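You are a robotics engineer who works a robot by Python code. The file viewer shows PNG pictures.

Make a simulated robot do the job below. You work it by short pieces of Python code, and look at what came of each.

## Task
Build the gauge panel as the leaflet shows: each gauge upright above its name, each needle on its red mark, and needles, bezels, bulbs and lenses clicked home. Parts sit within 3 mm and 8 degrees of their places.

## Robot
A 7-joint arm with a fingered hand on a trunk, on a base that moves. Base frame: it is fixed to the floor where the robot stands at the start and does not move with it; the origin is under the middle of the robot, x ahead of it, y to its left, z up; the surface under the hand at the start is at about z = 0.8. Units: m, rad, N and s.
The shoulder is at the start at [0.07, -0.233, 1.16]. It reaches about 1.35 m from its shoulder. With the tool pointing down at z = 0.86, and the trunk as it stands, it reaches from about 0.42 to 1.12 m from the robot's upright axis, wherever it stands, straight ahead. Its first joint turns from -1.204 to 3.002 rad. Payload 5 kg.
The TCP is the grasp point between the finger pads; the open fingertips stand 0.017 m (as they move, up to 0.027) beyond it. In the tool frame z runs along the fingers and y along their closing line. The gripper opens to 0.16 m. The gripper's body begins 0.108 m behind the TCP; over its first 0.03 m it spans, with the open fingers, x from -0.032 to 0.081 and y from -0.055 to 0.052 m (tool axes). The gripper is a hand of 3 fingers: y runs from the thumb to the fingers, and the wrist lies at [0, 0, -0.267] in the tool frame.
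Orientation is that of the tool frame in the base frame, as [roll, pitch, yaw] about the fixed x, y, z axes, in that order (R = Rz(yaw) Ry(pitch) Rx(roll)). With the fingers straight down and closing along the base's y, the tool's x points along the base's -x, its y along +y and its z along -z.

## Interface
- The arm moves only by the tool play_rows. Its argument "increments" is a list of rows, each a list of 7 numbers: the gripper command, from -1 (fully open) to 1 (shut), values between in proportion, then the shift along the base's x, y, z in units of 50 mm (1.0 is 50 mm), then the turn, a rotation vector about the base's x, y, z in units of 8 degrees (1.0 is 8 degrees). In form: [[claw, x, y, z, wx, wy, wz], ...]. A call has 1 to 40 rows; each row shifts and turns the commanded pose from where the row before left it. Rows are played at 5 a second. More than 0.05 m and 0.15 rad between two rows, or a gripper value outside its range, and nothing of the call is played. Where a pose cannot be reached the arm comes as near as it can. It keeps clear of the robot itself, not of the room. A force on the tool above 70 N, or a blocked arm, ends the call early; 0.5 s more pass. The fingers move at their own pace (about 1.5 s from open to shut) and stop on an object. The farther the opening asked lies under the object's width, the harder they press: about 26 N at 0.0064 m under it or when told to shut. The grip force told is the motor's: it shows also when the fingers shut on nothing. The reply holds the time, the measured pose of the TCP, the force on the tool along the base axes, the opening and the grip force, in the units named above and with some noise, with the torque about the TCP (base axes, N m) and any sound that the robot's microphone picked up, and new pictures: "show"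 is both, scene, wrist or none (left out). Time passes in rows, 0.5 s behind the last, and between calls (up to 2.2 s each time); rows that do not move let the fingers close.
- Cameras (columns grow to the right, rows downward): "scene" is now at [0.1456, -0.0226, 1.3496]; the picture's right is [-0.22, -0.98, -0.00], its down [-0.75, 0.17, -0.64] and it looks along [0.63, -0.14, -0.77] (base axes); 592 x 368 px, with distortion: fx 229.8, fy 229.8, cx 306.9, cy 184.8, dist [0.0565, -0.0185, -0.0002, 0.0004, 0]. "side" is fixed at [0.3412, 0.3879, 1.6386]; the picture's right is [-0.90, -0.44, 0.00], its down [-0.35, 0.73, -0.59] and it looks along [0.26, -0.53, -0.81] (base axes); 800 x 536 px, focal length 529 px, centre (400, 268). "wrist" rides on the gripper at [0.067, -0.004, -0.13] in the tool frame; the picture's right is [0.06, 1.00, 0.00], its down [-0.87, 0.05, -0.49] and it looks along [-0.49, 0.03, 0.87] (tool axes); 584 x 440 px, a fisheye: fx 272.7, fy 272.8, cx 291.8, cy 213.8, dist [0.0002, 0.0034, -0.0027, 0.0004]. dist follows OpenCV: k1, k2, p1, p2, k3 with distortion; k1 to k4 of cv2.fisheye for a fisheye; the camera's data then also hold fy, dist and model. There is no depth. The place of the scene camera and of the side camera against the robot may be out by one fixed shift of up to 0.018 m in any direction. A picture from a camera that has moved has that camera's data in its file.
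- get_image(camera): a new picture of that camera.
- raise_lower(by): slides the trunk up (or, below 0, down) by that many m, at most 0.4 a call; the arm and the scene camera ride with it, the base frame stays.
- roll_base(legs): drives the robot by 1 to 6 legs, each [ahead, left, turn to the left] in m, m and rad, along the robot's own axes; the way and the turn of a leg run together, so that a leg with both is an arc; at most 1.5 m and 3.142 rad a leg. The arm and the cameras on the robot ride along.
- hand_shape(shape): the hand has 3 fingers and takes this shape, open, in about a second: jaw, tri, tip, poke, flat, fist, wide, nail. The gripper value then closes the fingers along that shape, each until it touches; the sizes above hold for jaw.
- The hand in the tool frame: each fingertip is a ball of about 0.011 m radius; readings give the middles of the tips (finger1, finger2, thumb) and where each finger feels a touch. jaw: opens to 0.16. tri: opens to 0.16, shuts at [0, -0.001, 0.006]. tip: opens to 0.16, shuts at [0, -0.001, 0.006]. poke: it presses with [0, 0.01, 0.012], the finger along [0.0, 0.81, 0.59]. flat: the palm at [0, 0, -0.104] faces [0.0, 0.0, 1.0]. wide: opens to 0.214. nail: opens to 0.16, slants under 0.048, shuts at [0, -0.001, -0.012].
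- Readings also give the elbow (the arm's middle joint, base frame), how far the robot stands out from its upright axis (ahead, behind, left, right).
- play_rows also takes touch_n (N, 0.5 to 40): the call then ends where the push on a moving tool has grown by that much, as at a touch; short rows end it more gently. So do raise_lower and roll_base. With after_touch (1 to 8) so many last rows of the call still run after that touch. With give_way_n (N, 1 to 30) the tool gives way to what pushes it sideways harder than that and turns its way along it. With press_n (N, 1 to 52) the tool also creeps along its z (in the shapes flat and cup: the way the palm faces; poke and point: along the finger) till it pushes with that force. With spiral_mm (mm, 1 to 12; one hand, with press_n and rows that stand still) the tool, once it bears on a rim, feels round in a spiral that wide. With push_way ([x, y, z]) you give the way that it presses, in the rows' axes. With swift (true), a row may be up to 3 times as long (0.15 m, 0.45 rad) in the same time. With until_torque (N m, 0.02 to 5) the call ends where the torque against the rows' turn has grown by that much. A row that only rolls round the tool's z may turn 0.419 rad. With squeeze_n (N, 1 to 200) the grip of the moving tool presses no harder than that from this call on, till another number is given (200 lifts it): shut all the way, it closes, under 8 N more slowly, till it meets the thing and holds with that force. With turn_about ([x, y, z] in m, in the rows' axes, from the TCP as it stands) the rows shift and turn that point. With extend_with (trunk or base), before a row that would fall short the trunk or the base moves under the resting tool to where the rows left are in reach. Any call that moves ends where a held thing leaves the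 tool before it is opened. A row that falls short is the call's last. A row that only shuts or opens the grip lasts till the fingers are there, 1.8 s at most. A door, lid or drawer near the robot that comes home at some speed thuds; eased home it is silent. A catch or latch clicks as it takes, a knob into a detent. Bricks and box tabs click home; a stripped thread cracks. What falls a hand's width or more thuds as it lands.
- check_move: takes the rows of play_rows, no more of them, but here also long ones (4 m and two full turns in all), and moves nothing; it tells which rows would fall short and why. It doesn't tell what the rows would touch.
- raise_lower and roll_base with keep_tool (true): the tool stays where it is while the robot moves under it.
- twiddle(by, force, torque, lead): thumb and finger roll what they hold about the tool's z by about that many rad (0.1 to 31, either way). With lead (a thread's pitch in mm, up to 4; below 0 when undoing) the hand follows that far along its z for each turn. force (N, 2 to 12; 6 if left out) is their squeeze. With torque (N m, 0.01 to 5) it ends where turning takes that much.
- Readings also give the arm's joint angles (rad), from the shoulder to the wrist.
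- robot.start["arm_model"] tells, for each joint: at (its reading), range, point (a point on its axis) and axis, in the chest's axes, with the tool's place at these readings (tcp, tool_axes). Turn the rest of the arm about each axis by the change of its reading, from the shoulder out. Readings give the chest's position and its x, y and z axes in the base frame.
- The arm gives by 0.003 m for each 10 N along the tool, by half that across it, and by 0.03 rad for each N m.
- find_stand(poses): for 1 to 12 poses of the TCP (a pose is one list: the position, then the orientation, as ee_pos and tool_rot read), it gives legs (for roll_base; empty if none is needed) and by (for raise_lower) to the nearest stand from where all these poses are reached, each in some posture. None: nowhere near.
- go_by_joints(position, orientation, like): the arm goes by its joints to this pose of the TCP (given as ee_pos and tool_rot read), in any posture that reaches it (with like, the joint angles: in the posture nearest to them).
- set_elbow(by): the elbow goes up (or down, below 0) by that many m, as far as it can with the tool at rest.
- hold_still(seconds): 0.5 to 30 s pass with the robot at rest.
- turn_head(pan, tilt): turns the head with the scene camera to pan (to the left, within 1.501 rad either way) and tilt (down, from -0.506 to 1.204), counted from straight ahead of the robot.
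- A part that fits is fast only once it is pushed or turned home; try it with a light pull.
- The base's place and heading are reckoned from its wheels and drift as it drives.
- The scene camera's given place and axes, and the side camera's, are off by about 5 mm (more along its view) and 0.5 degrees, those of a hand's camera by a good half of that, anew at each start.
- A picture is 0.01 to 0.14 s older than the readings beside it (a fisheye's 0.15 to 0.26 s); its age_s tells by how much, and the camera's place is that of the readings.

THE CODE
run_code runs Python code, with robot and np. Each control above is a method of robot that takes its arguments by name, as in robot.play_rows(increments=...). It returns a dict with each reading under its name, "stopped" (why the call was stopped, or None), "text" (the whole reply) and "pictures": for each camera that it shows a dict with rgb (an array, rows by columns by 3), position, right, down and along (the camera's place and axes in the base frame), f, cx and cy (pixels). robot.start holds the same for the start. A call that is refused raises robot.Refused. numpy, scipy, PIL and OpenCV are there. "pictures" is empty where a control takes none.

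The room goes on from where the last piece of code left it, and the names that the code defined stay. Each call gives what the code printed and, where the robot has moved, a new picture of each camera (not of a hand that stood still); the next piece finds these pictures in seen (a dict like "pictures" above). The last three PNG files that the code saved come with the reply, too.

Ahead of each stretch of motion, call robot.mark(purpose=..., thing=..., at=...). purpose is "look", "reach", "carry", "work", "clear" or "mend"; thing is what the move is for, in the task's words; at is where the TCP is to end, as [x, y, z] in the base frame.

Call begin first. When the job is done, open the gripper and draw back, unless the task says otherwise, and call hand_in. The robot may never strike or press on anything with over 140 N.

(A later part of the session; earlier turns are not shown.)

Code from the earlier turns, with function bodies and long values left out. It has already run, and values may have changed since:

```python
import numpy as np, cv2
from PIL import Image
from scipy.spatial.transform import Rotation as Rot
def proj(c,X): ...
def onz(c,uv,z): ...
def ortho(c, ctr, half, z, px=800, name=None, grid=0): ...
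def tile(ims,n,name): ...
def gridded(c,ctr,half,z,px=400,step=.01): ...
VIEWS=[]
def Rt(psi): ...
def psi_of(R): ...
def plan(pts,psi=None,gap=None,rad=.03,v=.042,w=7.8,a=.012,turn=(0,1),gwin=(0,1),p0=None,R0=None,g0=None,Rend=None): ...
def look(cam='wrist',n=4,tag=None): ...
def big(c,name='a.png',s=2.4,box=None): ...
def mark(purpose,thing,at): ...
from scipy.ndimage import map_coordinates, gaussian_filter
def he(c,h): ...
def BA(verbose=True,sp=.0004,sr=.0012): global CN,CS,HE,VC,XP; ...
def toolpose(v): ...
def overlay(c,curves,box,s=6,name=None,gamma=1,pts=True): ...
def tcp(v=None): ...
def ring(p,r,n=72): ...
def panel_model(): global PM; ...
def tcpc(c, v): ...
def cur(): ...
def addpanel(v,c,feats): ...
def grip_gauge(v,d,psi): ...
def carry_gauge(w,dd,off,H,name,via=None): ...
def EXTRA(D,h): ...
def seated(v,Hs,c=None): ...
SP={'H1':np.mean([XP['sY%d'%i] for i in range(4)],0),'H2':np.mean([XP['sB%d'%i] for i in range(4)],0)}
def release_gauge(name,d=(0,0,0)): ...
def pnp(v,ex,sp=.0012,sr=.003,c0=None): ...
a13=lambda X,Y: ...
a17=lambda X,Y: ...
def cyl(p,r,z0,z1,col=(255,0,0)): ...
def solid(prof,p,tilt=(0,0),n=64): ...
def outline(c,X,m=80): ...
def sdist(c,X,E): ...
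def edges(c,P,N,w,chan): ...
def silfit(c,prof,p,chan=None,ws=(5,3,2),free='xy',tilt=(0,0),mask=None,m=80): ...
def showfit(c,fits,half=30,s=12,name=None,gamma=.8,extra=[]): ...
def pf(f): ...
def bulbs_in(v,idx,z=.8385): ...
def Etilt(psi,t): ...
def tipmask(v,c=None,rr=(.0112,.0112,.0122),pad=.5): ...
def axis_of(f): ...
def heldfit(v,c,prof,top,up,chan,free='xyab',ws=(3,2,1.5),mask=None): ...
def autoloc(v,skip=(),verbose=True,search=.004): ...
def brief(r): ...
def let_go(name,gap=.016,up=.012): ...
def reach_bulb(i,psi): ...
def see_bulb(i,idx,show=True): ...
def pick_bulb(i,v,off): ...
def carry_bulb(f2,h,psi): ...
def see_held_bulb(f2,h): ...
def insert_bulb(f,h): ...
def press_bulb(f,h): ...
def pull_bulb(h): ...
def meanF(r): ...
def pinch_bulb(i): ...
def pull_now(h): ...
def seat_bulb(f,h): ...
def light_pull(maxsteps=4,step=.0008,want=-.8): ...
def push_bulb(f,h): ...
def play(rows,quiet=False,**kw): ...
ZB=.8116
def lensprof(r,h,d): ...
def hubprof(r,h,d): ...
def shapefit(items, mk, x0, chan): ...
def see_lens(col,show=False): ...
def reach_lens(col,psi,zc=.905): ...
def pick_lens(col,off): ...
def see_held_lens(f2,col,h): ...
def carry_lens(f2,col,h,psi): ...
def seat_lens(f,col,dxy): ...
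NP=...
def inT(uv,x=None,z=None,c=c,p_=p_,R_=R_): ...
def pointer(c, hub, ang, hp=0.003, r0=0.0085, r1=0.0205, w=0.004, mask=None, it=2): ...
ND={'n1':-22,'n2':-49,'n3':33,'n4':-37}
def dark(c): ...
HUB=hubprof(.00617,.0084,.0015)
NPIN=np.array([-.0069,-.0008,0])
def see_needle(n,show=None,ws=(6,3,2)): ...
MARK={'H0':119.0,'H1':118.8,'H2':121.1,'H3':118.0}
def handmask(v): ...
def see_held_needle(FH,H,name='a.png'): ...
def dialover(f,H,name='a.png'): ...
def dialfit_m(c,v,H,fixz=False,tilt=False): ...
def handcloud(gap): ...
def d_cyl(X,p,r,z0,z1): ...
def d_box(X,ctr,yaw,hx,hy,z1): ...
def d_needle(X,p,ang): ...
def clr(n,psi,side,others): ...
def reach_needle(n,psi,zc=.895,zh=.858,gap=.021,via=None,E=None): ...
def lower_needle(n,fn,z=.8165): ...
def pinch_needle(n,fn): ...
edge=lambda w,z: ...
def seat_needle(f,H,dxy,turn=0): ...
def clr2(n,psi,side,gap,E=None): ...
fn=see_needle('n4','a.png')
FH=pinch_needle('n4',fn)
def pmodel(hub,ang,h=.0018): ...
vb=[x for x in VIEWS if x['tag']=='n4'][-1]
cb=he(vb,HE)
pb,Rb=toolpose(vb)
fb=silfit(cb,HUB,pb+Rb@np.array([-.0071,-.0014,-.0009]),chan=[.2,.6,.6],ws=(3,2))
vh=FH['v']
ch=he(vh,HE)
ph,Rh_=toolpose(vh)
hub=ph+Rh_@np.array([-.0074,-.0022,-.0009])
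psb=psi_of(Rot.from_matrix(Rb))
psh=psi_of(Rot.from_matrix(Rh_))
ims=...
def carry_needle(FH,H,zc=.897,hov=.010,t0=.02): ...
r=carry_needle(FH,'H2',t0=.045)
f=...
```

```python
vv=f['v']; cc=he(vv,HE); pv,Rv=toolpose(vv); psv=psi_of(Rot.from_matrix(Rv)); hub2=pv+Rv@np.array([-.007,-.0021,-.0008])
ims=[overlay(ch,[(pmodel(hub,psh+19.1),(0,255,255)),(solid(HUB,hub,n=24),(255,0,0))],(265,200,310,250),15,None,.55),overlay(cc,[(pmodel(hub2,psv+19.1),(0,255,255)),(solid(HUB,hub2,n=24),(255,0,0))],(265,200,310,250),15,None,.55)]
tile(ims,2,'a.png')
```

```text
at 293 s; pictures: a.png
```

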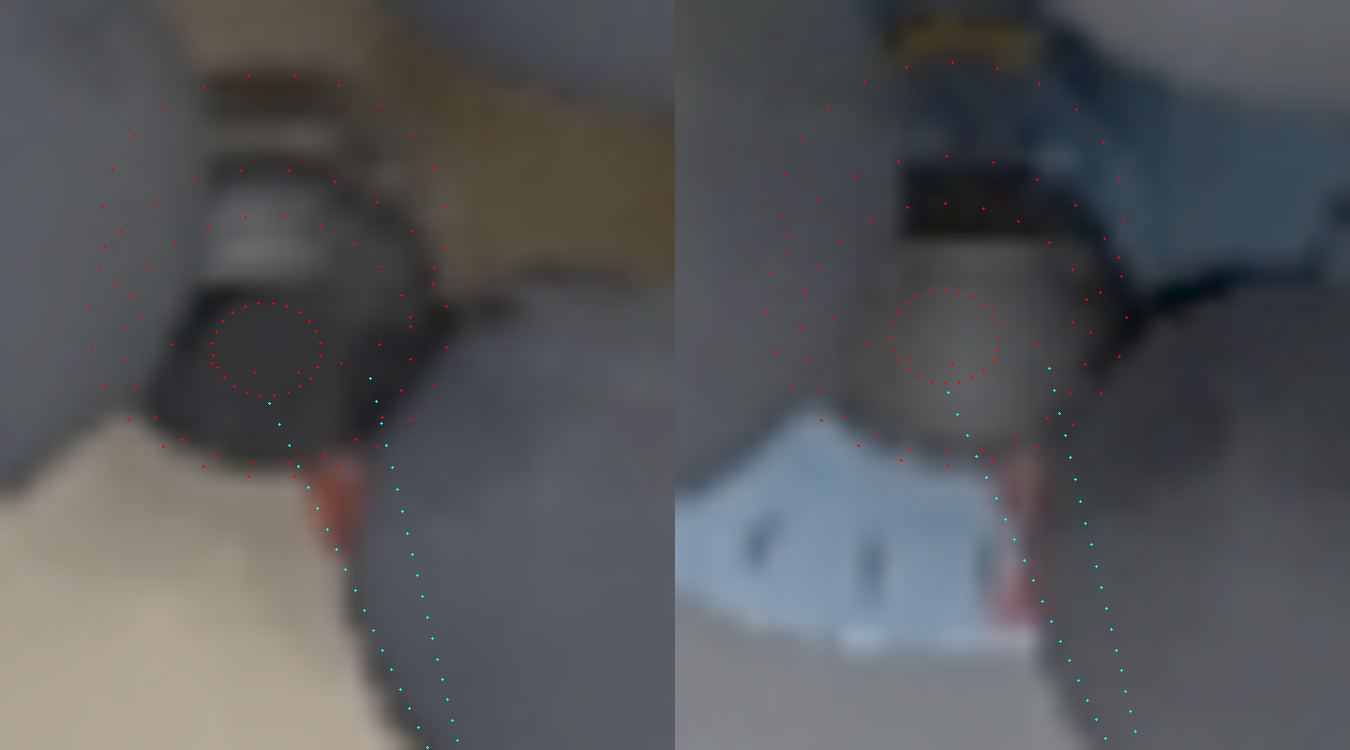

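```python
q=seat_needle(f,'H2',(.0002,-.0012))
```

```text
t 294.9 pos [0.6762, -0.0399, 0.8638] psi 102.3 tilt [0.  0.1] F [0.1, -0.7, 1.1] gap 0.0026 grip 4.9 fingertips: [[0.0143, 0.0081, -0.0134], [-0.0146, 0.0117, -0.0112], [0.0008, -0.0152, -0.0135]] | touch: [-, [-0.0091, 0.0048, -0.004], [-0.0052, -0.0065, -0.005]] | heard: snap | stopped in row 9: the force on the tool changed by as much as was asked; the commanded pose now lies on the ro
pull 0 [-0.09 -0.16 -0.84] 0.865 4.5 []
holds True
loc ['H1', 'H3'] [] [-1.  -0.3 -1.8 -2.   1.   0.3] n 38 med px 0.16 sd mm [0.05 0.05 0.17]
H2 d [ 0.0001 -0.0002 -0.    ] up -3.8 (-3.9) tilt [-0. -0.] n 8 rms 0.16
at 298 s; pictures: scene, wrist, side, a.png
```

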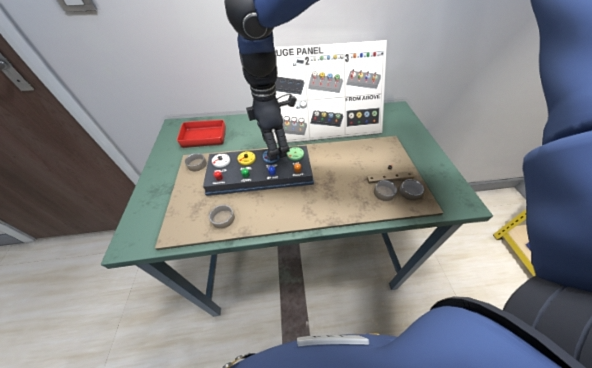

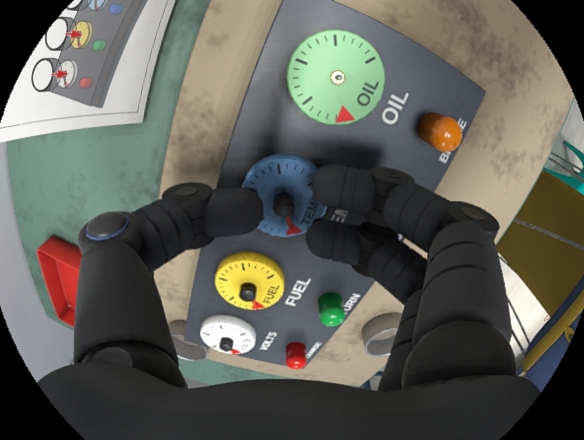

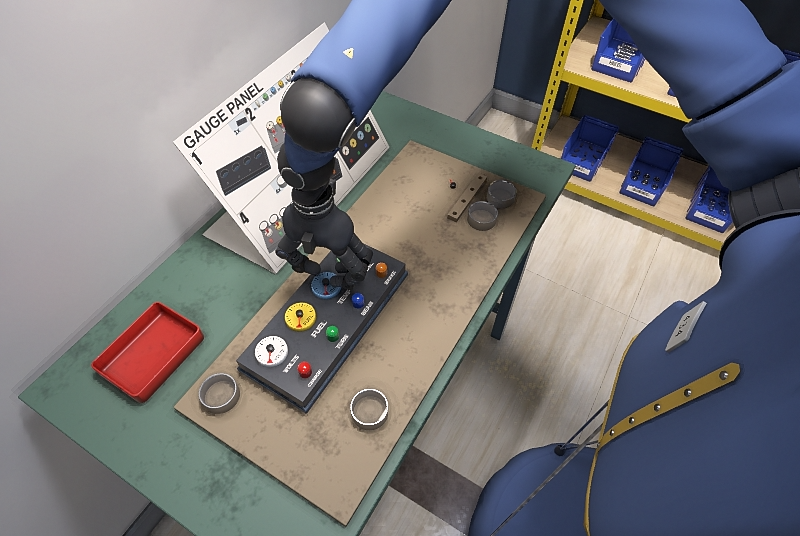

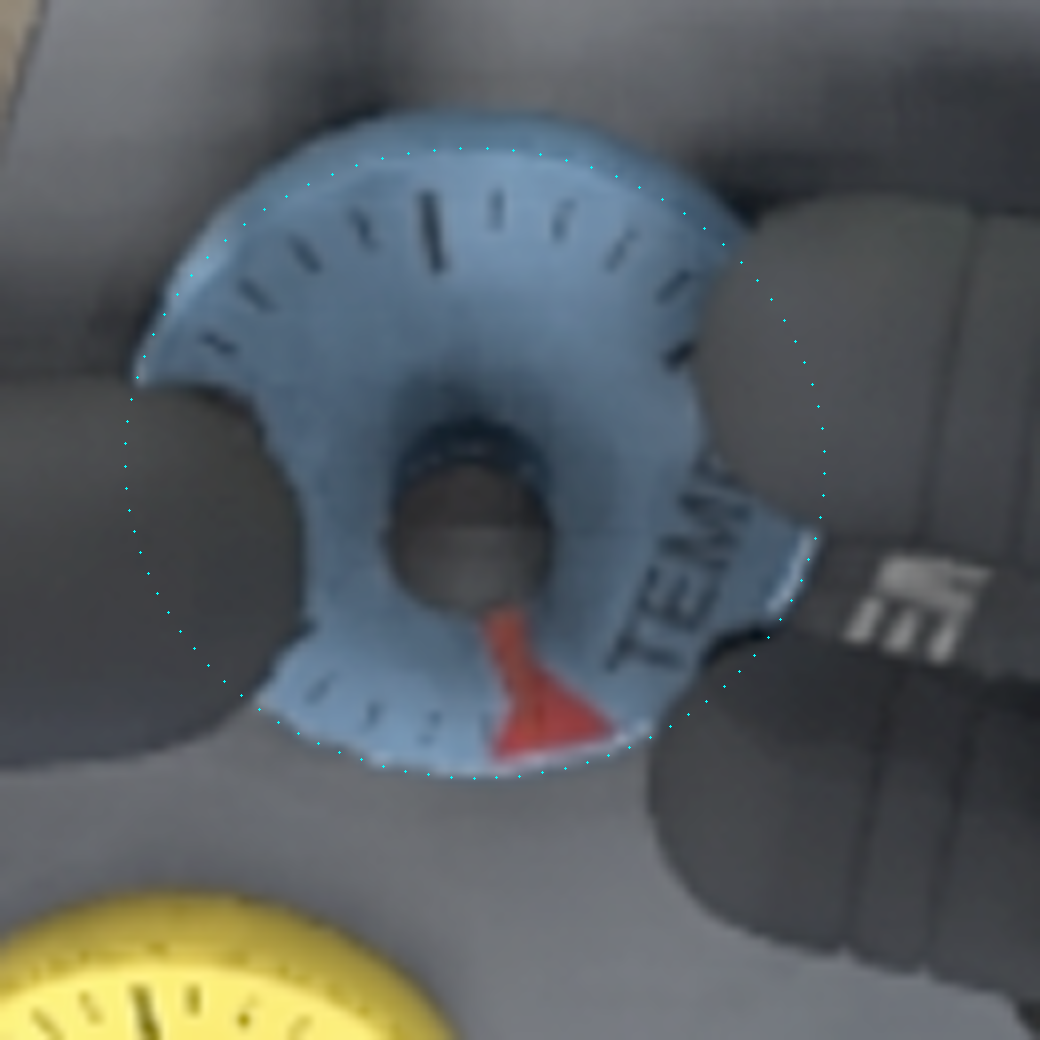

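```python
SP['H2']=SP['H2']+[.0001,-.0002,0]
print([(i,v['tag']) for i,v in enumerate(VIEWS)][36:72])
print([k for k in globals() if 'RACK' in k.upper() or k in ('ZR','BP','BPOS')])
s_=look('side',n=6,tag='side_n2'); cS=dict(CS,rgb=s_['rgb'])
import inspect
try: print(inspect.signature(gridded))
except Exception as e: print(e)
im,X,Y=ortho(cS,(.55,-.38),.11,ZB+.012,px=880)
im=np.ascontiguousarray(im)
for gx in np.arange(.44,.661,.02):
    j=int((.55+.11-gx)/.00025); cv2.line(im,(0,j),(879,j),(0,255,255),1); cv2.putText(im,'%.2f'%gx,(2,j-2),0,.4,(0,0,255))
for gy in np.arange(-.48,-.269,.02):
    i=int((-.38+.11-gy)/.00025); cv2.line(im,(i,0),(i,879),(0,255,255),1); cv2.putText(im,'%.2f'%gy,(i+2,12),0,.4,(0,0,255))
Image.fromarray(im).save('a.png')
vb=[x for x in VIEWS if x['tag'] in('bulb3',)]
big(vb[0],'b.png',2)
```

```text
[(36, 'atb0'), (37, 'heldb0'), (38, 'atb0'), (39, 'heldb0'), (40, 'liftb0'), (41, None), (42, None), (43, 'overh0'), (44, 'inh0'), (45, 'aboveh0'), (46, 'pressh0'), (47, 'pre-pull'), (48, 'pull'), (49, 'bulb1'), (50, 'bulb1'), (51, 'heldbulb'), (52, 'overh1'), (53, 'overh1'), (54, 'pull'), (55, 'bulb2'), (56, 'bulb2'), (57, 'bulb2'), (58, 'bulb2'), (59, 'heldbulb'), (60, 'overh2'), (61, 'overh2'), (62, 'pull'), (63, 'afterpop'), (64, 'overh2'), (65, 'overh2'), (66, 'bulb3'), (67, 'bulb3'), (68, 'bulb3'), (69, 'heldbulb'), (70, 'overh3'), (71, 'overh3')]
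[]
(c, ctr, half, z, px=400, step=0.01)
at 298 s; pictures: a.png, b.png
```

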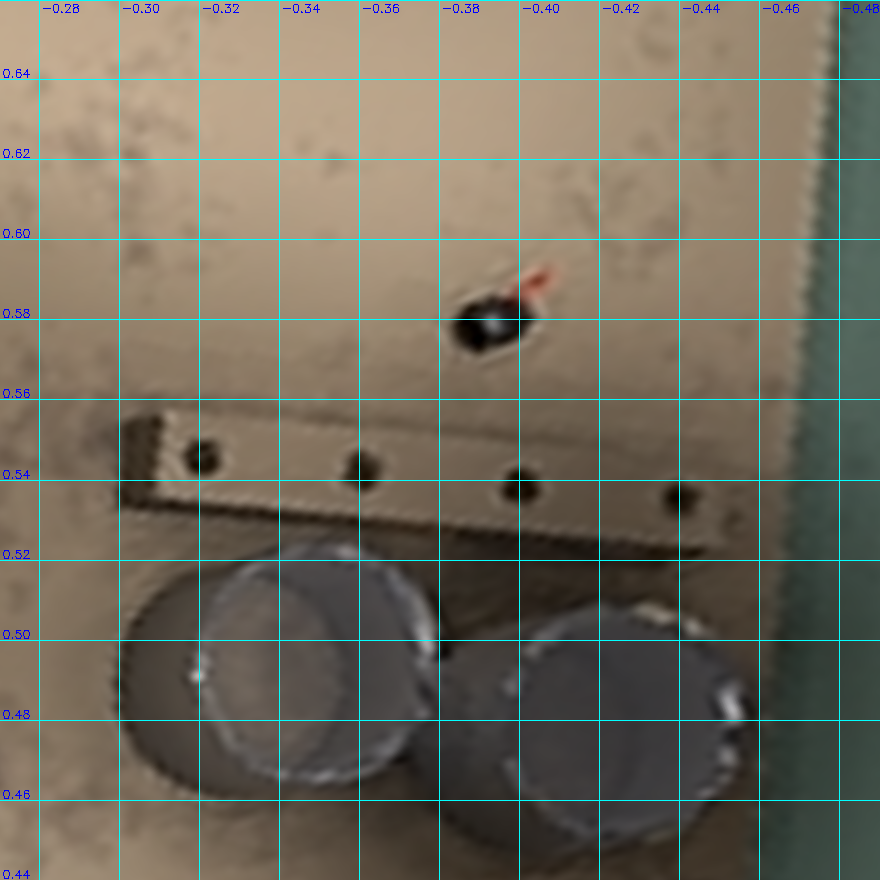

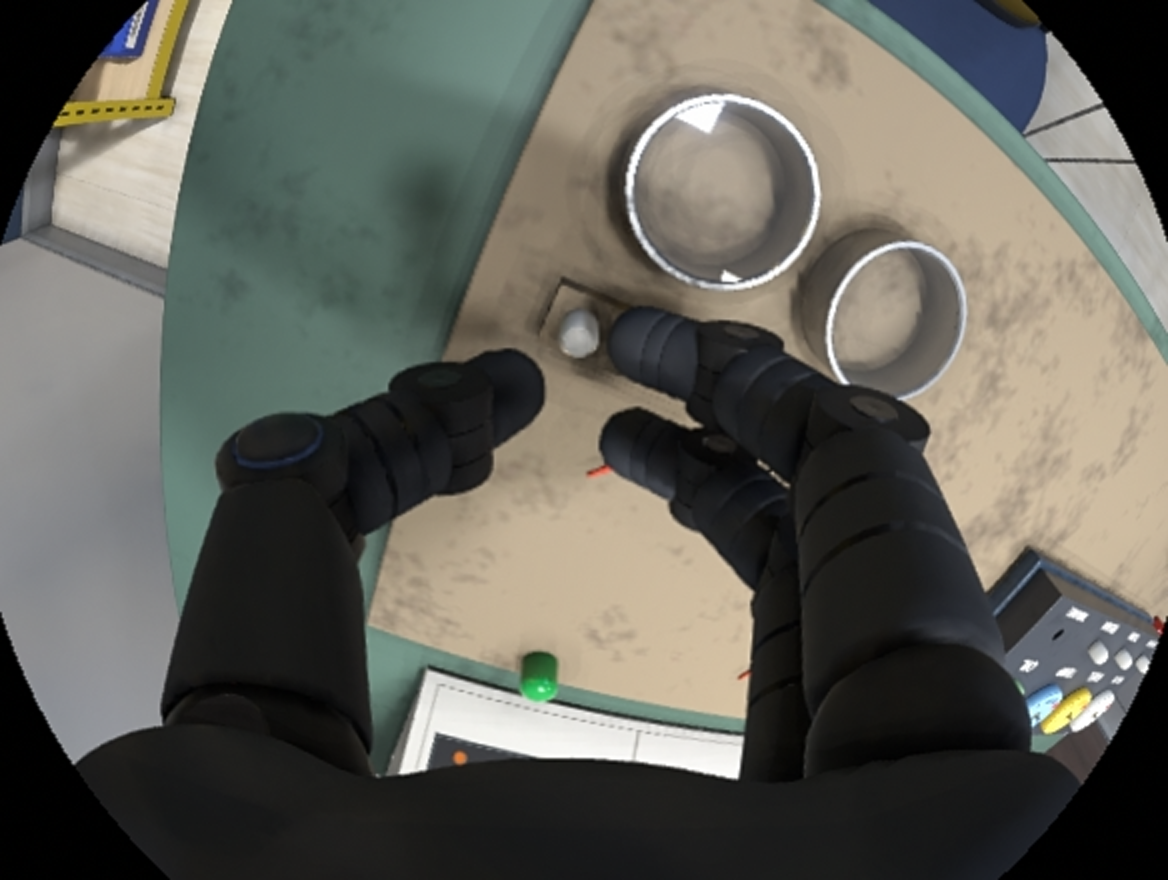

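```python
HC=handcloud(.021)
for ph in range(5,61,5):
    psi=-51+ph; p=NP['n2']-Rt(psi).apply([-.0073,-.0007,0]); X=Rt(psi).apply(HC)+p
    d1=d_box(X,(.5405,-.381),-5,.0112,.071,ZB+.012).min()
    ps2=118+ph; p=SP['H3']+[0,0,.0012]-Rt(ps2).apply([-.0073,-.0007,0]); X=Rt(ps2).apply(HC)+p
    print(ph,psi,'rack %.1f'%(d1*1000),'| place',ps2,'needle %.1f'%(1000*d_needle(X,SP['H2']+[0,0,.001],121).min()),'lens %.1f'%(1000*min(d_cyl(X,PM[h],.0098,0,.876).min() for h in ('h2','h3'))))
```

```text
5 -46 rack -7.7 | place 123 needle 47.1 lens 12.9
10 -41 rack -8.0 | place 128 needle 42.8 lens 17.3
15 -36 rack -8.0 | place 133 needle 38.0 lens 21.5
20 -31 rack -7.3 | place 138 needle 33.0 lens 25.2
25 -26 rack -5.6 | place 143 needle 28.0 lens 28.5
30 -21 rack -2.8 | place 148 needle 23.1 lens 31.5
35 -16 rack 0.6 | place 153 needle 18.6 lens 34.6
40 -11 rack 1.3 | place 158 needle 14.7 lens 36.7
45 -6 rack -1.5 | place 163 needle 11.9 lens 38.5
50 -1 rack -3.5 | place 168 needle 10.7 lens 40.5
55 4 rack -3.5 | place 173 needle 11.5 lens 42.5
60 9 rack -4.5 | place 178 needle 11.0 lens 44.6
at 298 s; pictures: none, as the robot has not moved
```

```python
for psi in (184,188,192,196):
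    p=NP['n2']-Rt(psi).apply([-.0073,-.0007,0]); X=Rt(psi).apply(HC)+p
    d1=d_box(X,(.5405,-.381),-5,.0112,.071,ZB+.012).min()
    dp=min(d_box(Rt(psi).apply(handcloud(g))+p,NP['n2'][:2]+.0145*np.array([np.cos(np.radians(-51)),np.sin(np.radians(-51))]),-51,.008,.0015,ZB+.003).min() for g in (.021,.014,.008,.003))
    ps2=118+(psi+51)-360; p=SP['H3']+[0,0,.0012]-Rt(ps2).apply([-.0073,-.0007,0]); X=Rt(ps2).apply(HC)+p
    print(psi,'rack %.1f pointer %.1f'%(d1*1000,dp*1000),'| place',ps2,'needle %.1f'%(1000*d_needle(X,SP['H2']+[0,0,.001],121).min()),'lens %.1f'%(1000*min(d_cyl(X,PM[h],.0098,0,.876).min() for h in ('h2','h3'))))
psi=191; p0=cur(); tgt=NP['n2']-Rt(psi).apply(NPIN); tgt[2]=.815
rows=plan([[p0[0],p0[1],.895],[tgt[0],tgt[1],.895],tgt],psi=psi,gap=.021,rad=.018,p0=p0,turn=(.008,-.05))
print(robot.check_move(increments=[[float(x) for x in r] for r in rows])['text'])
```

```text
184 rack 16.8 pointer 2.6 | place -7 needle 16.3 lens 30.2
188 rack 12.8 pointer 3.5 | place -3 needle 16.5 lens 28.3
192 rack 8.9 pointer 3.9 | place 1 needle 15.7 lens 26.3
196 rack 5.1 pointer 3.5 | place 5 needle 15.7 lens 24.5
every row is in reach
fingertips at the last pose, as now bent (base frame): [[0.607, -0.419, 0.827], [0.577, -0.424, 0.826], [0.584, -0.378, 0.828]]
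at 298 s; pictures: scene, wrist, side
```

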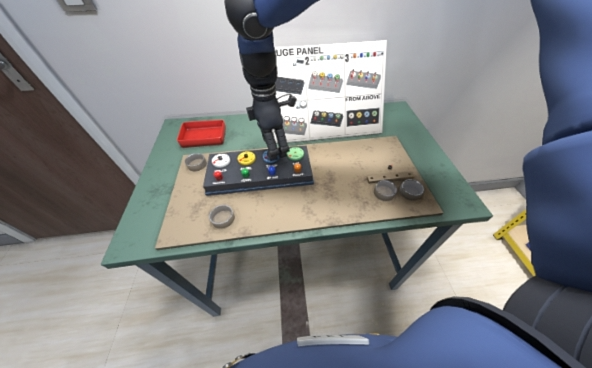

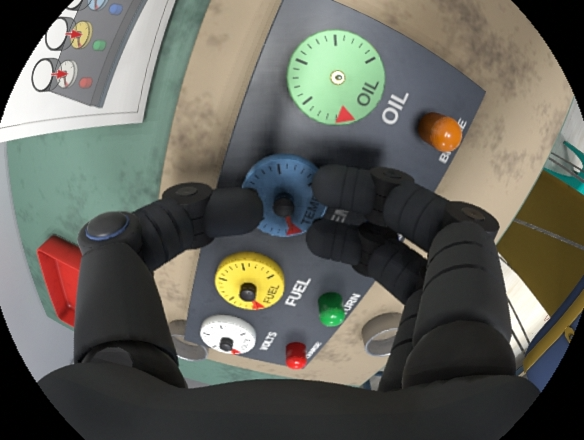

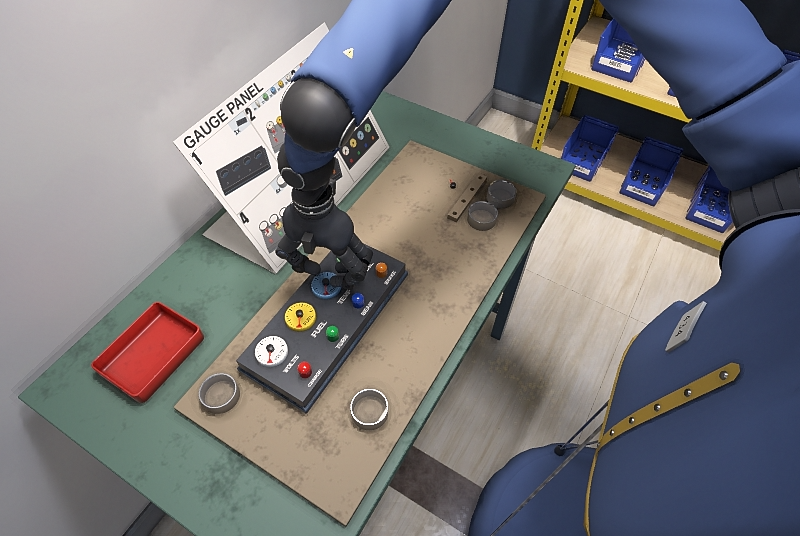

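```python
fn=reach_needle('n2',191,gap=.021,zh=.850)
```

```text
16
t 301.6 pos [0.5877, -0.4012, 0.851] psi 190.8 tilt [0.2 0.1] F [0.5, 0.1, 0.5] gap 0.0205 grip 0.0 
n2 [-0.0004  0.0015 -0.0008] 0.16 80 in tool [-0.0066 -0.0018  0.0383] [np.float64(-49.9), np.float64(-0.00011), np.float64(-50.3), 25]
at 302 s; pictures: scene, wrist, side, a.png
```

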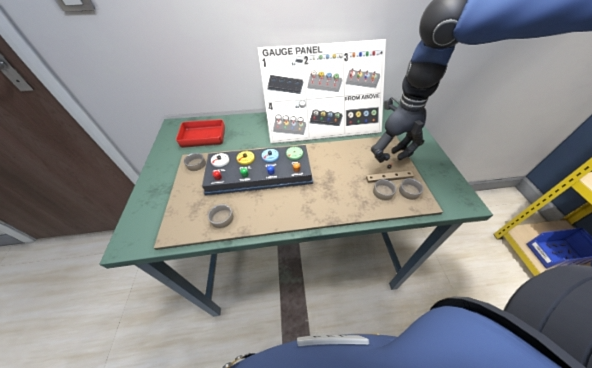

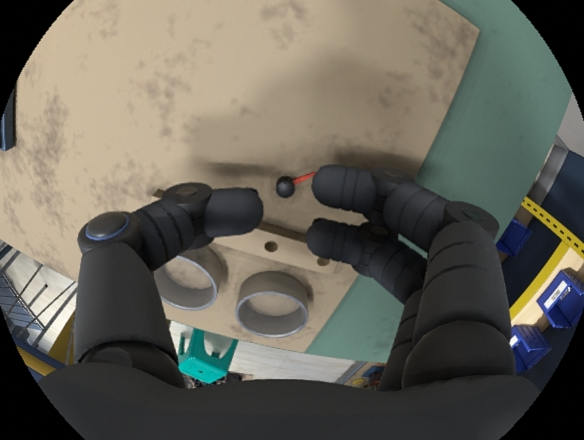

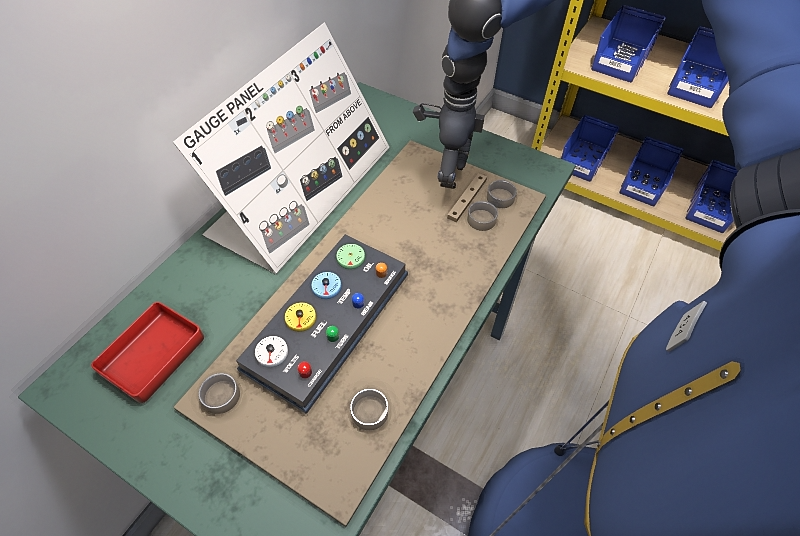

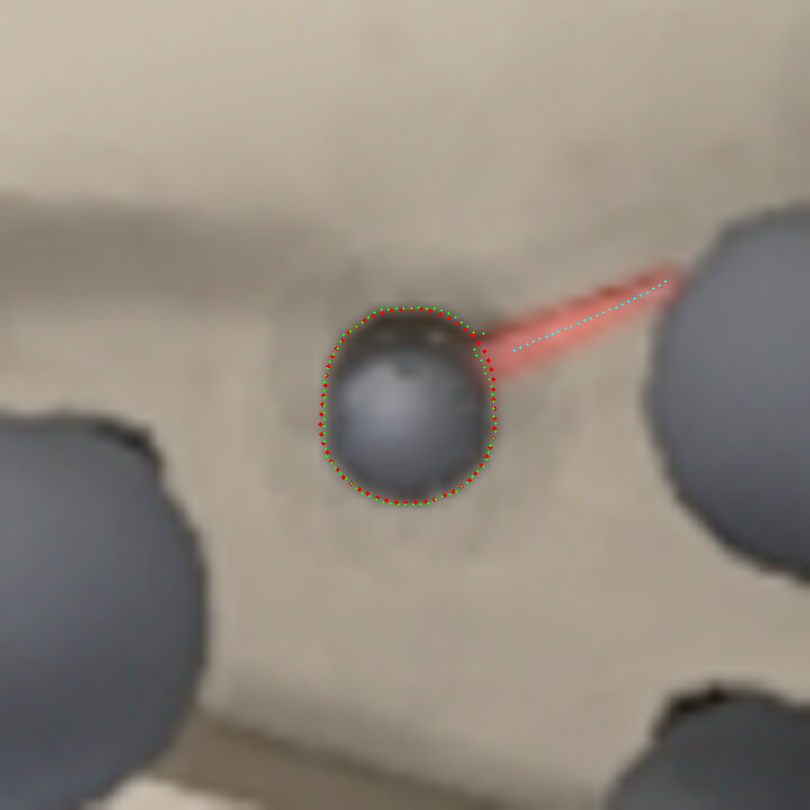

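```python
ND['n2']=-50.1; VN2=fn['v']
fn=lower_needle('n2',fn)
```

```text
t 303.5 pos [0.5887, -0.401, 0.816] psi 190.7 tilt [-0.1 -0. ] F [0.1, 0.1, 0.5] gap 0.0205 grip 0.0 
n2 [ 0.0005  0.0008 -0.0001] 0.14 80 in tool [-0.0059 -0.001   0.0043] [np.float64(-46.8), np.float64(-0.00051), np.float64(-49.1), 18]
at 304 s; pictures: scene, wrist, side, a.png
```

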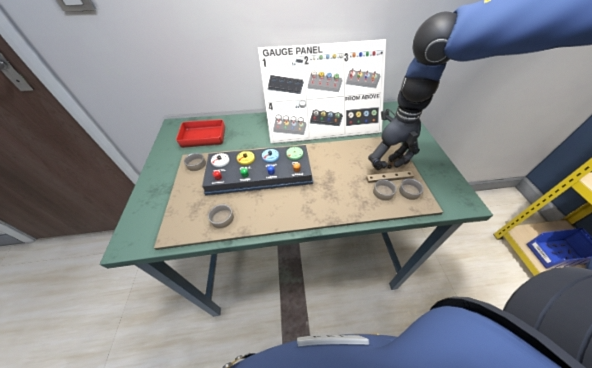

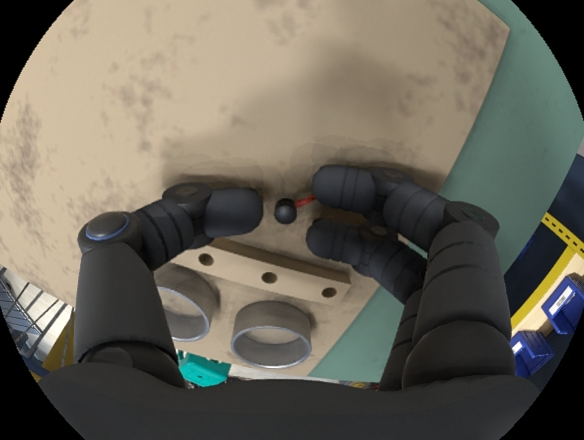

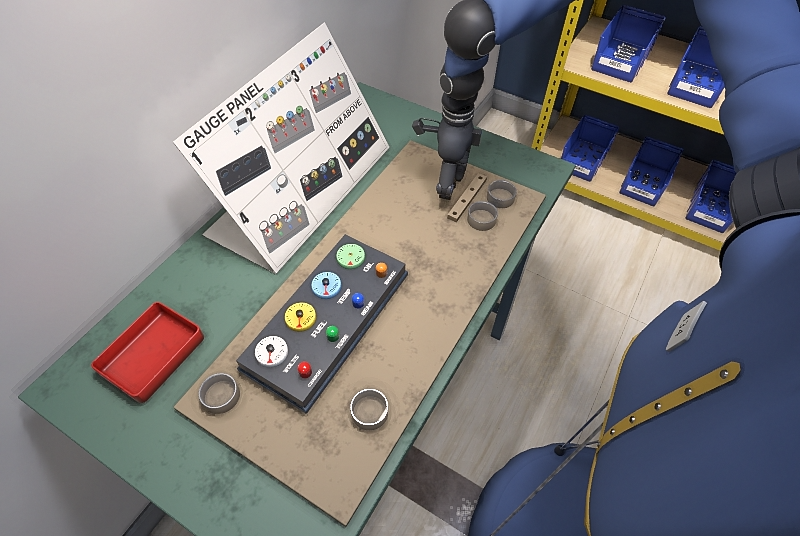

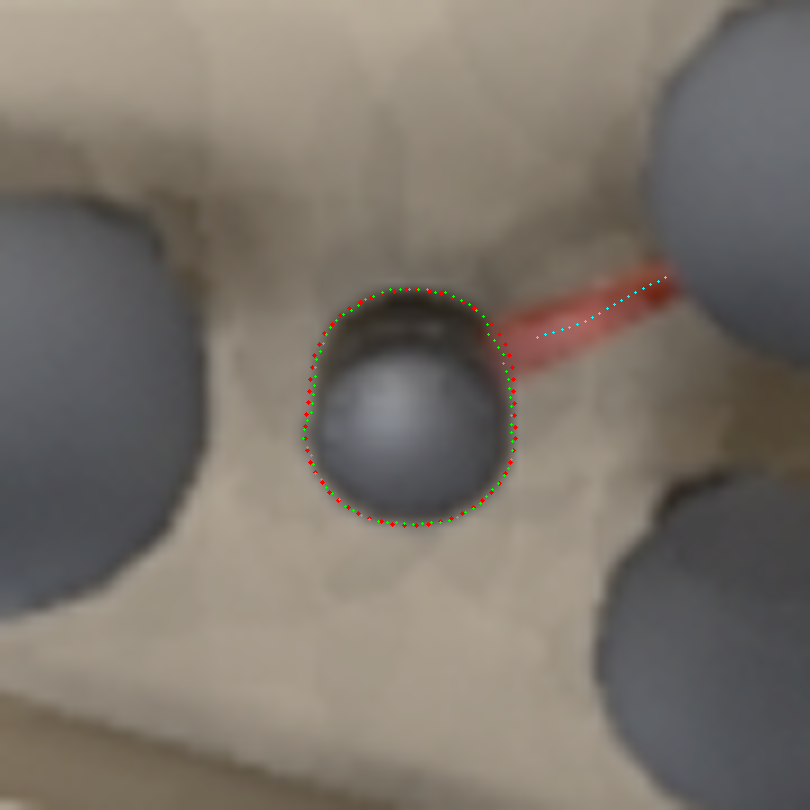

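```python
try:
    FH=pinch_needle('n2',fn); print(FH and {k:FH[k] for k in ('off','rel')})
except TypeError as ex: print('pointer hidden',ex)
vb=[x for x in VIEWS if x['tag']=='n2'][-1]; cb=he(vb,HE); pb,Rb=toolpose(vb)
fb=silfit(cb,HUB,pb+Rb@np.array([-.007,-.001,-.0006]),chan=[.2,.6,.6],ws=(3,2)); 
vh=VIEWS[-1]; ch=he(vh,HE); ph,Rh_=toolpose(vh); fh=heldfit(vh,ch,HUB,np.array([-.0073,-.0015,-.0006]),[0,0,-1],[.2,.6,.6],free='xy',ws=(3,2,1.5))
psb=psi_of(Rot.from_matrix(Rb)); psh=psi_of(Rot.from_matrix(Rh_)); rel=-50.0-psb; print(rel,vh['tag'])
ims=[overlay(cb,[(pmodel(fb['p'],psb+rel),(0,255,255)),(solid(HUB,fb['p'],n=24),(255,0,0))],(268,190,318,240),14,None,.55),overlay(ch,[(pmodel(fh['p'],psh+rel),(0,255,255)),(solid(HUB,fh['p'],n=24),(255,0,0))],(268,190,318,240),14,None,.55)]
tile(ims,2,'a.png')
```

```text
t 304.5 pos [0.5883, -0.3991, 0.811] psi 191.1 tilt [-0.1  0. ] F [-0.3, -0.4, 1.1] gap 0.0206 grip 0.0 mean force: [0.11, -0.19, 0.26] | fingertips: [[0.0152, 0.0216, -0.0117], [-0.0148, 0.0203, -0.0117], [0.0004, -0.0229, -0.0128]] | touch: [-, [-0.0147, 0.0161, -0.001], -]
n2 [ 0.0009  0.0002 -0.0003] 0.2 78 in tool [-0.0067 -0.0003 -0.0011] [np.float64(-51.2), np.float64(0.00068), np.float64(-48.3), 21]
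t 306.3 pos [0.5886, -0.3991, 0.8108] psi 191.1 tilt [-0.1  0. ] F [0.1, 0.1, 2.4] gap 0.003 grip 5.3 mean force: [-0.03, 0.15, 2.31] | fingertips: [[0.0147, 0.009, -0.0128], [-0.0154, 0.0121, -0.0119], [0.0005, -0.0151, -0.0128]] | touch: [-, [-0.0101, 0.0075, -0.0024], [-0.0049, -0.0057, -0.0061]]
top in tool [-0.0073 -0.0019 -0.0005] lean in tool [ 0. -0.] lean in base [-0.1 -0. ] med 0.42 n 53
top in tool [-0.0072 -0.002  -0.0005] lean in tool [-1.2  2.2] lean in base [-0.8 -2.5] med 0.39 n 54
[np.float64(-84.6), np.float64(0.00605), np.float64(-62.8), 25]
{'off': array([-0.0073, -0.0019, -0.0005]), 'rel': np.float64(-264.815381225538)}
top in tool [-0.0072 -0.0019 -0.0006] lean in tool [ 0. -0.] lean in base [-0.1 -0. ] med 0.32 n 51
-241.3412750781816 heldneedle
at 306 s; pictures: scene, wrist, side, a.png
```

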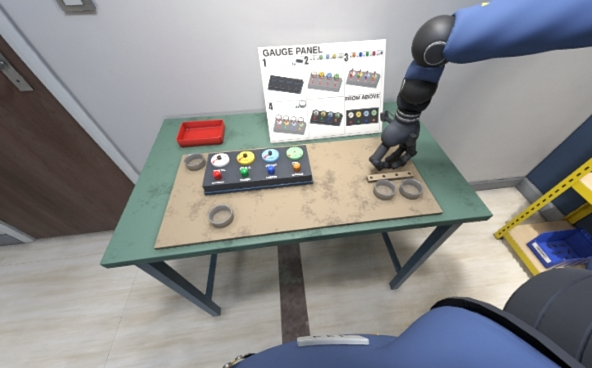

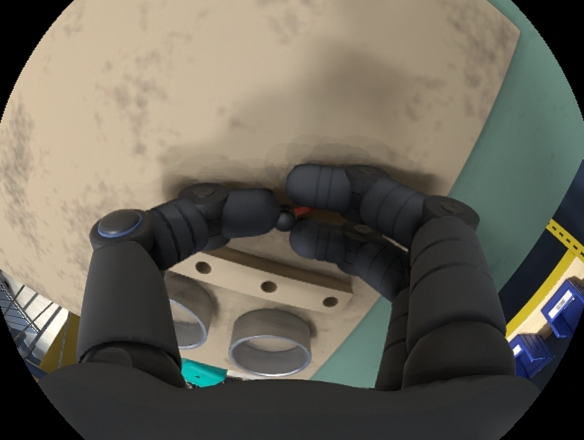

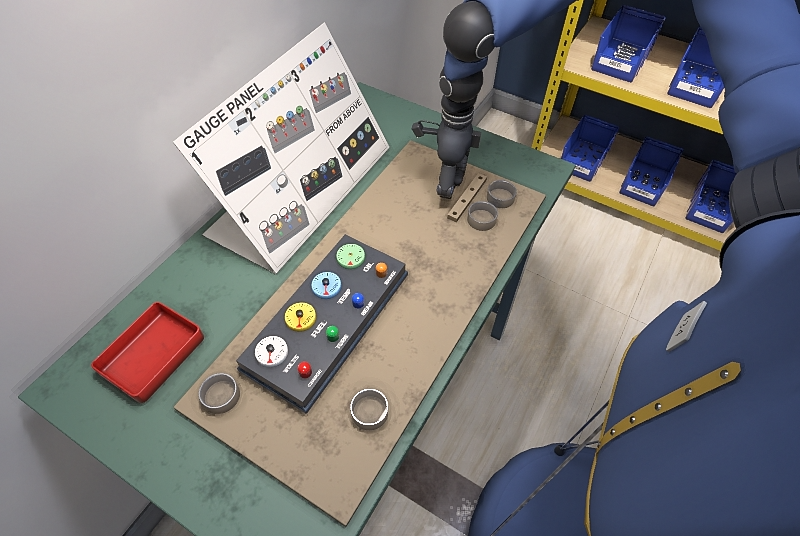

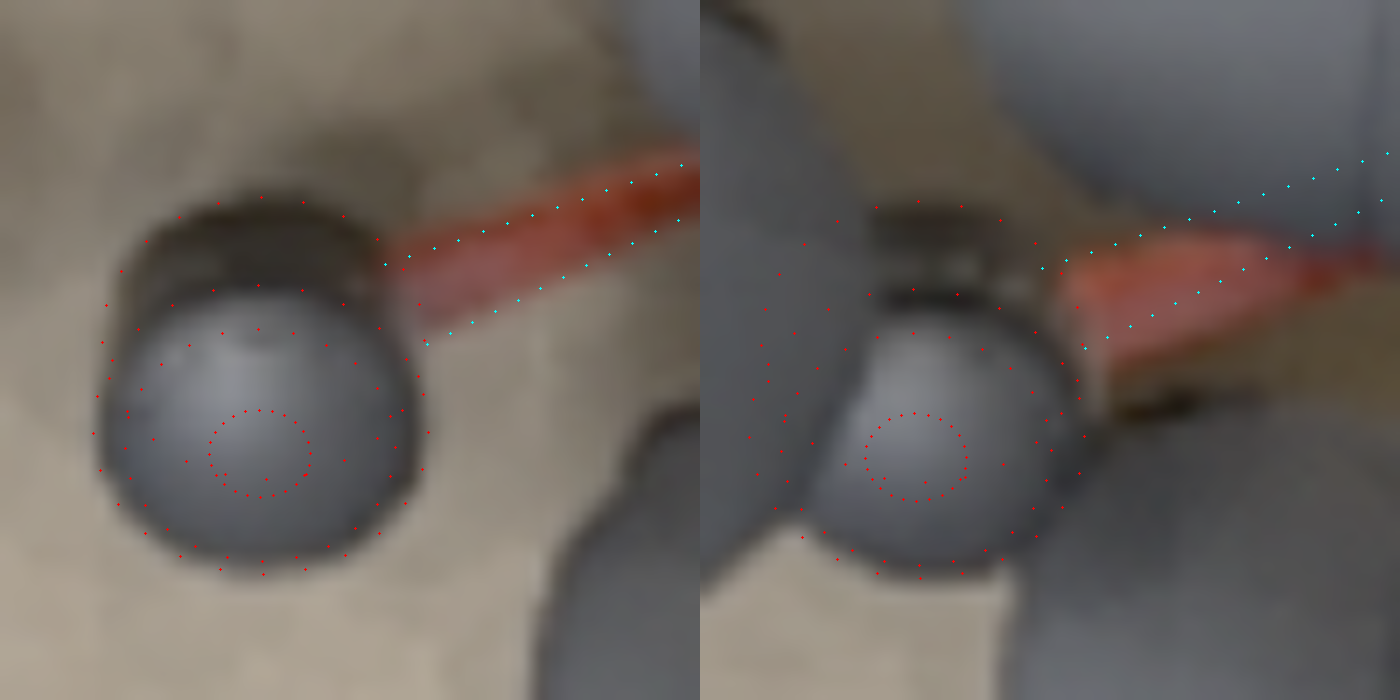

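```python
def lower_edge(c,hub,xs,y0,y1):
    img=c['rgb'].astype(np.float32); red=gaussian_filter(img[...,0]-(img[...,1]+img[...,2])/2,.3); lum=img[...,0]; out=[]
    for x in xs:
        ys=np.arange(y0,y1,.05); p=map_coordinates(red,[ys,np.full(len(ys),x)],order=3); j=p.argmax(); bg=p[min(j+140,len(p)-1)]
        k=j+np.argmax(p[j:]<(p[j]+bg)/2); out.append((x,ys[k]))
    out=np.array(out); return out,onz(c,out,hub[2]+.002)
def angs(P,hub):
    d=P[:,:2]-hub[:2]; r=np.linalg.norm(d,axis=1); w=np.interp(r,[.006,.0225],[.0019,.0006]); return r,np.degrees(np.arctan2(d[:,1],d[:,0])+np.arcsin(w/r))
u1,P1=lower_edge(cb,fb['p'],np.arange(301,316,2),196,224); u2,P2=lower_edge(ch,fh['p'],np.arange(299,315,2),203,224)
for P,hb,ps in ((P1,fb['p'],psb),(P2,fh['p'],psh)):
    r_,a_=angs(P,hb); print((r_*1000).round(1),(a_-ps+360).round(1))
ims=[overlay(ch,[(pmodel(fh['p'],psh+a),(0,255,255)),(P2,(255,255,0))],(268,190,318,240),14,None,.55) for a in (110,113)]
tile(ims,2,'a.png')
```

```text
[ 8.1  9.2 10.3 11.5 12.6 13.8 15.  16.2] [122.8 121.2 119.7 118.8 119.  119.2 118.8 119. ]
[ 8.4  9.5 10.6 11.7 12.7 13.8 14.9 16. ] [111.9 112.2 112.3 110.9 109.6 109.5 109.2 108.7]
at 306 s; pictures: a.png
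```

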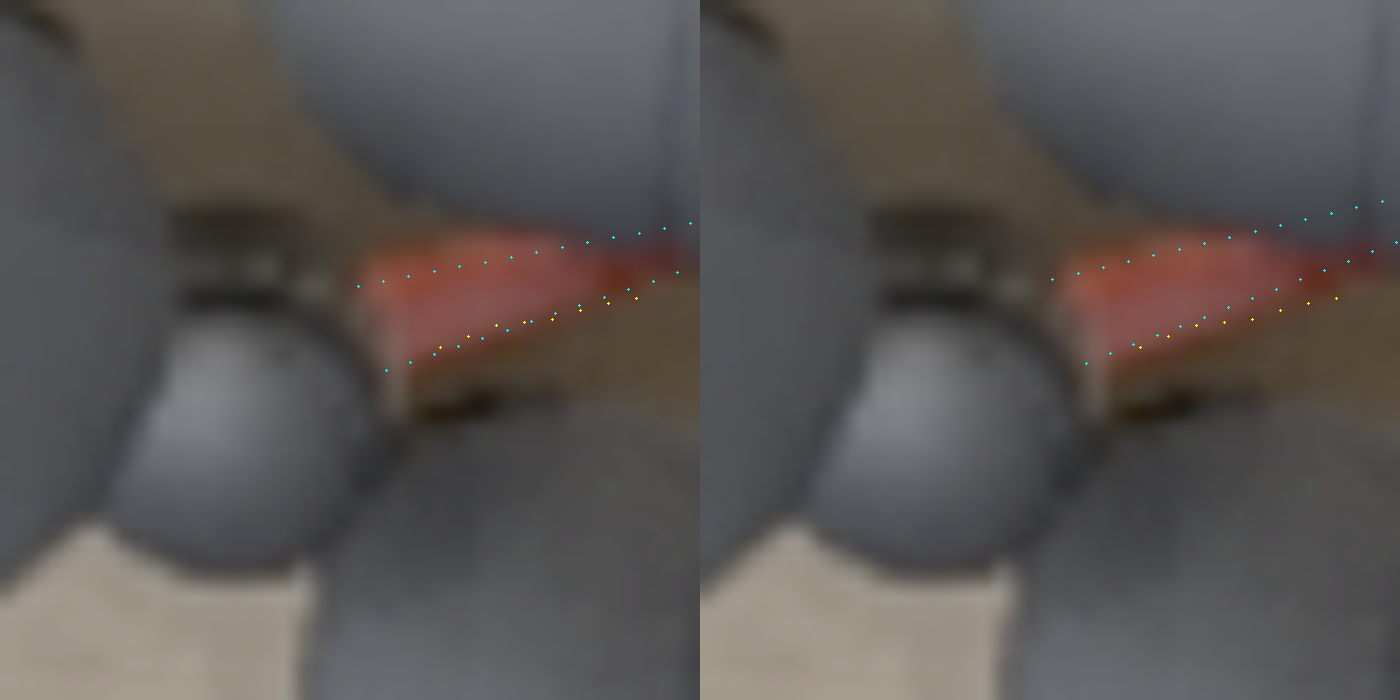

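```python
FH['off']=np.array([-.0074,-.0015,-.0006]); FH['rel']=110.3
r=carry_needle(FH,'H3',t0=.02)
if not r['stopped']:
    f=see_held_needle(FH,'H3'); dialover(f,'H3','b.png')
    vv=f['v']; cc=he(vv,HE); pv,Rv=toolpose(vv); psv=psi_of(Rot.from_matrix(Rv)); hub2=pv+Rv@FH['off']
    ims=[overlay(ch,[(pmodel(ph+Rh_@FH['off'],psh+110.3),(0,255,255)),(solid(HUB,ph+Rh_@FH['off'],n=24),(255,0,0))],(268,190,318,240),14,None,.55),overlay(cc,[(pmodel(hub2,psv+110.3),(0,255,255)),(solid(HUB,hub2,n=24),(255,0,0))],(268,190,318,240),14,None,.55)]
    tile(ims,2,'a.png')
```

```text
29
t 312.5 pos [0.6611, -0.106, 0.8704] psi 7.7 tilt [-0.2  0.5] F [0.0, -0.5, 0.7] gap 0.0013 grip 5.0 fingertips: [[0.0152, 0.0075, -0.0122], [-0.0152, 0.0118, -0.0103], [0.0005, -0.0151, -0.0128]] | touch: [-, [-0.0093, 0.0048, -0.0042], [-0.0046, -0.0063, -0.0049]]
Traceback (most recent call last):
  File "code127", line 4, in <module>
    f=see_held_needle(FH,'H3'); dialover(f,'H3','b.png')
ValueError: need at least one array to concatenate
at 313 s; pictures: scene, wrist, side
```

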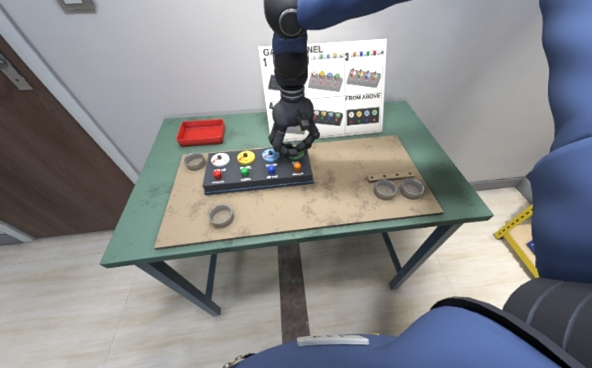

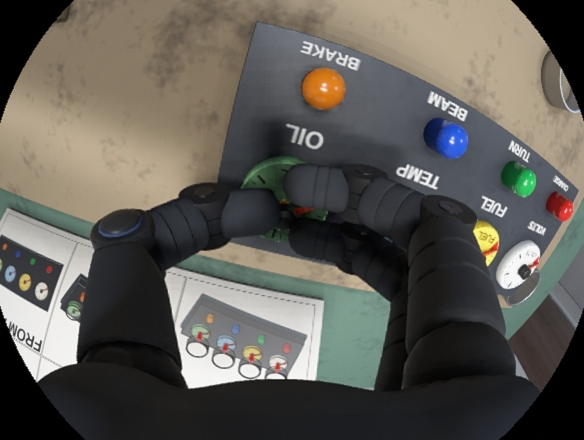

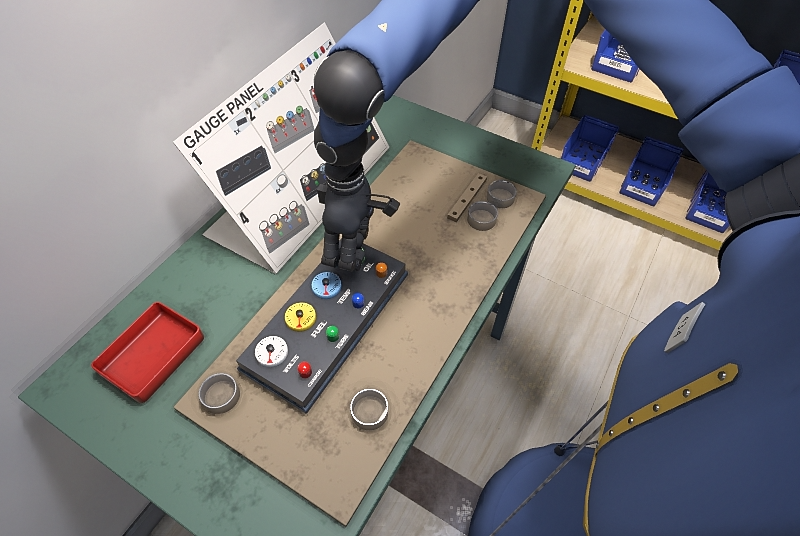

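```python
src='''
def textpts():
    e=np.array([np.cos(np.radians(PM['yaw'])),np.sin(np.radians(PM['yaw'])),0]); n=np.array([-e[1],e[0],0]); out={}
    for i,(w1,w2) in enumerate(zip((.012,.009,.011,.005),(.011,.007,.007,.009))):
        for s in (-1,1):
            out['N%d%+d'%(i,s)]=PM['h%d'%i]+e*TXN+n*s*w1; out['L%d%+d'%(i,s)]=PM['h%d'%i]+e*TXL+n*s*w2
    return out
def patch(c,p,half,res=.0002):
    t=np.arange(-half,half+1e-9,res); X,Y=np.meshgrid(p[0]+t,p[1]+t,indexing='ij'); uv=proj(c,np.stack([X.ravel(),Y.ravel(),np.full(X.size,p[2])],1)).reshape(*X.shape,2).astype(np.float32)
    g=np.log(c['rgb'].astype(np.float32).mean(2)+15); return cv2.remap(g,uv[...,0],uv[...,1],cv2.INTER_CUBIC),uv
def clearview(v,uv):
    M=handmask(v); u=np.round(uv.reshape(-1,2)).astype(int)
    if u.min()<0 or u[:,0].max()>583 or u[:,1].max()>439: return False
    return not M[u[:,1],u[:,0]].any()
def match(ref,c,p,half=.006,srch=.004):
    B,_=patch(c,p,half+srch); S=cv2.matchTemplate(cv2.GaussianBlur(B,(0,0),1.2),cv2.GaussianBlur(ref,(0,0),1.2),cv2.TM_CCOEFF_NORMED); i,j=np.unravel_index(S.argmax(),S.shape)
    if min(i,j)==0 or i==S.shape[0]-1 or j==S.shape[1]-1: return None,0
    sub=lambda a,b,c_:.5*(a-c_)/(a-2*b+c_)
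    return np.array([(i+sub(*S[i-1:i+2,j]))*.0002-srch,(j+sub(*S[i,j-1:j+2]))*.0002-srch,0]),S.max()
'''
open('/workdir/runs/start0/lib14.py','w').write(src); exec(src)
v=VIEWS[-1]; print(v['tag']); VO3=v
byt={}
for vv in VIEWS: byt[vv['tag']]=vv
c2=autoloc(byt['setH2']); 
ims=[gridded(c2,(.63,-.09),.06,PM['z'],px=700),gridded(he(v,HE),(.63,-.09),.06,PM['z'],px=700)]
tile(ims,2,'a.png')
vv=v; cc=he(vv,HE); pv,Rv=toolpose(vv); psv=psi_of(Rot.from_matrix(Rv)); hub2=pv+Rv@FH['off']
ims=[overlay(ch,[(pmodel(ph+Rh_@FH['off'],psh+110.3),(0,255,255)),(solid(HUB,ph+Rh_@FH['off'],n=24),(255,0,0))],(268,190,318,240),14,None,.55),overlay(cc,[(pmodel(hub2,psv+110.3),(0,255,255)),(solid(HUB,hub2,n=24),(255,0,0))],(268,190,318,240),14,None,.45)]
tile(ims,2,'b.png')
```

```text
overH3
loc ['H1', 'H2', 'H3'] [] [-1.  -0.3 -1.8 -1.7  1.1  0.3] n 46 med px 0.17 sd mm [0.05 0.05 0.14]
at 313 s; pictures: a.png, b.png
```

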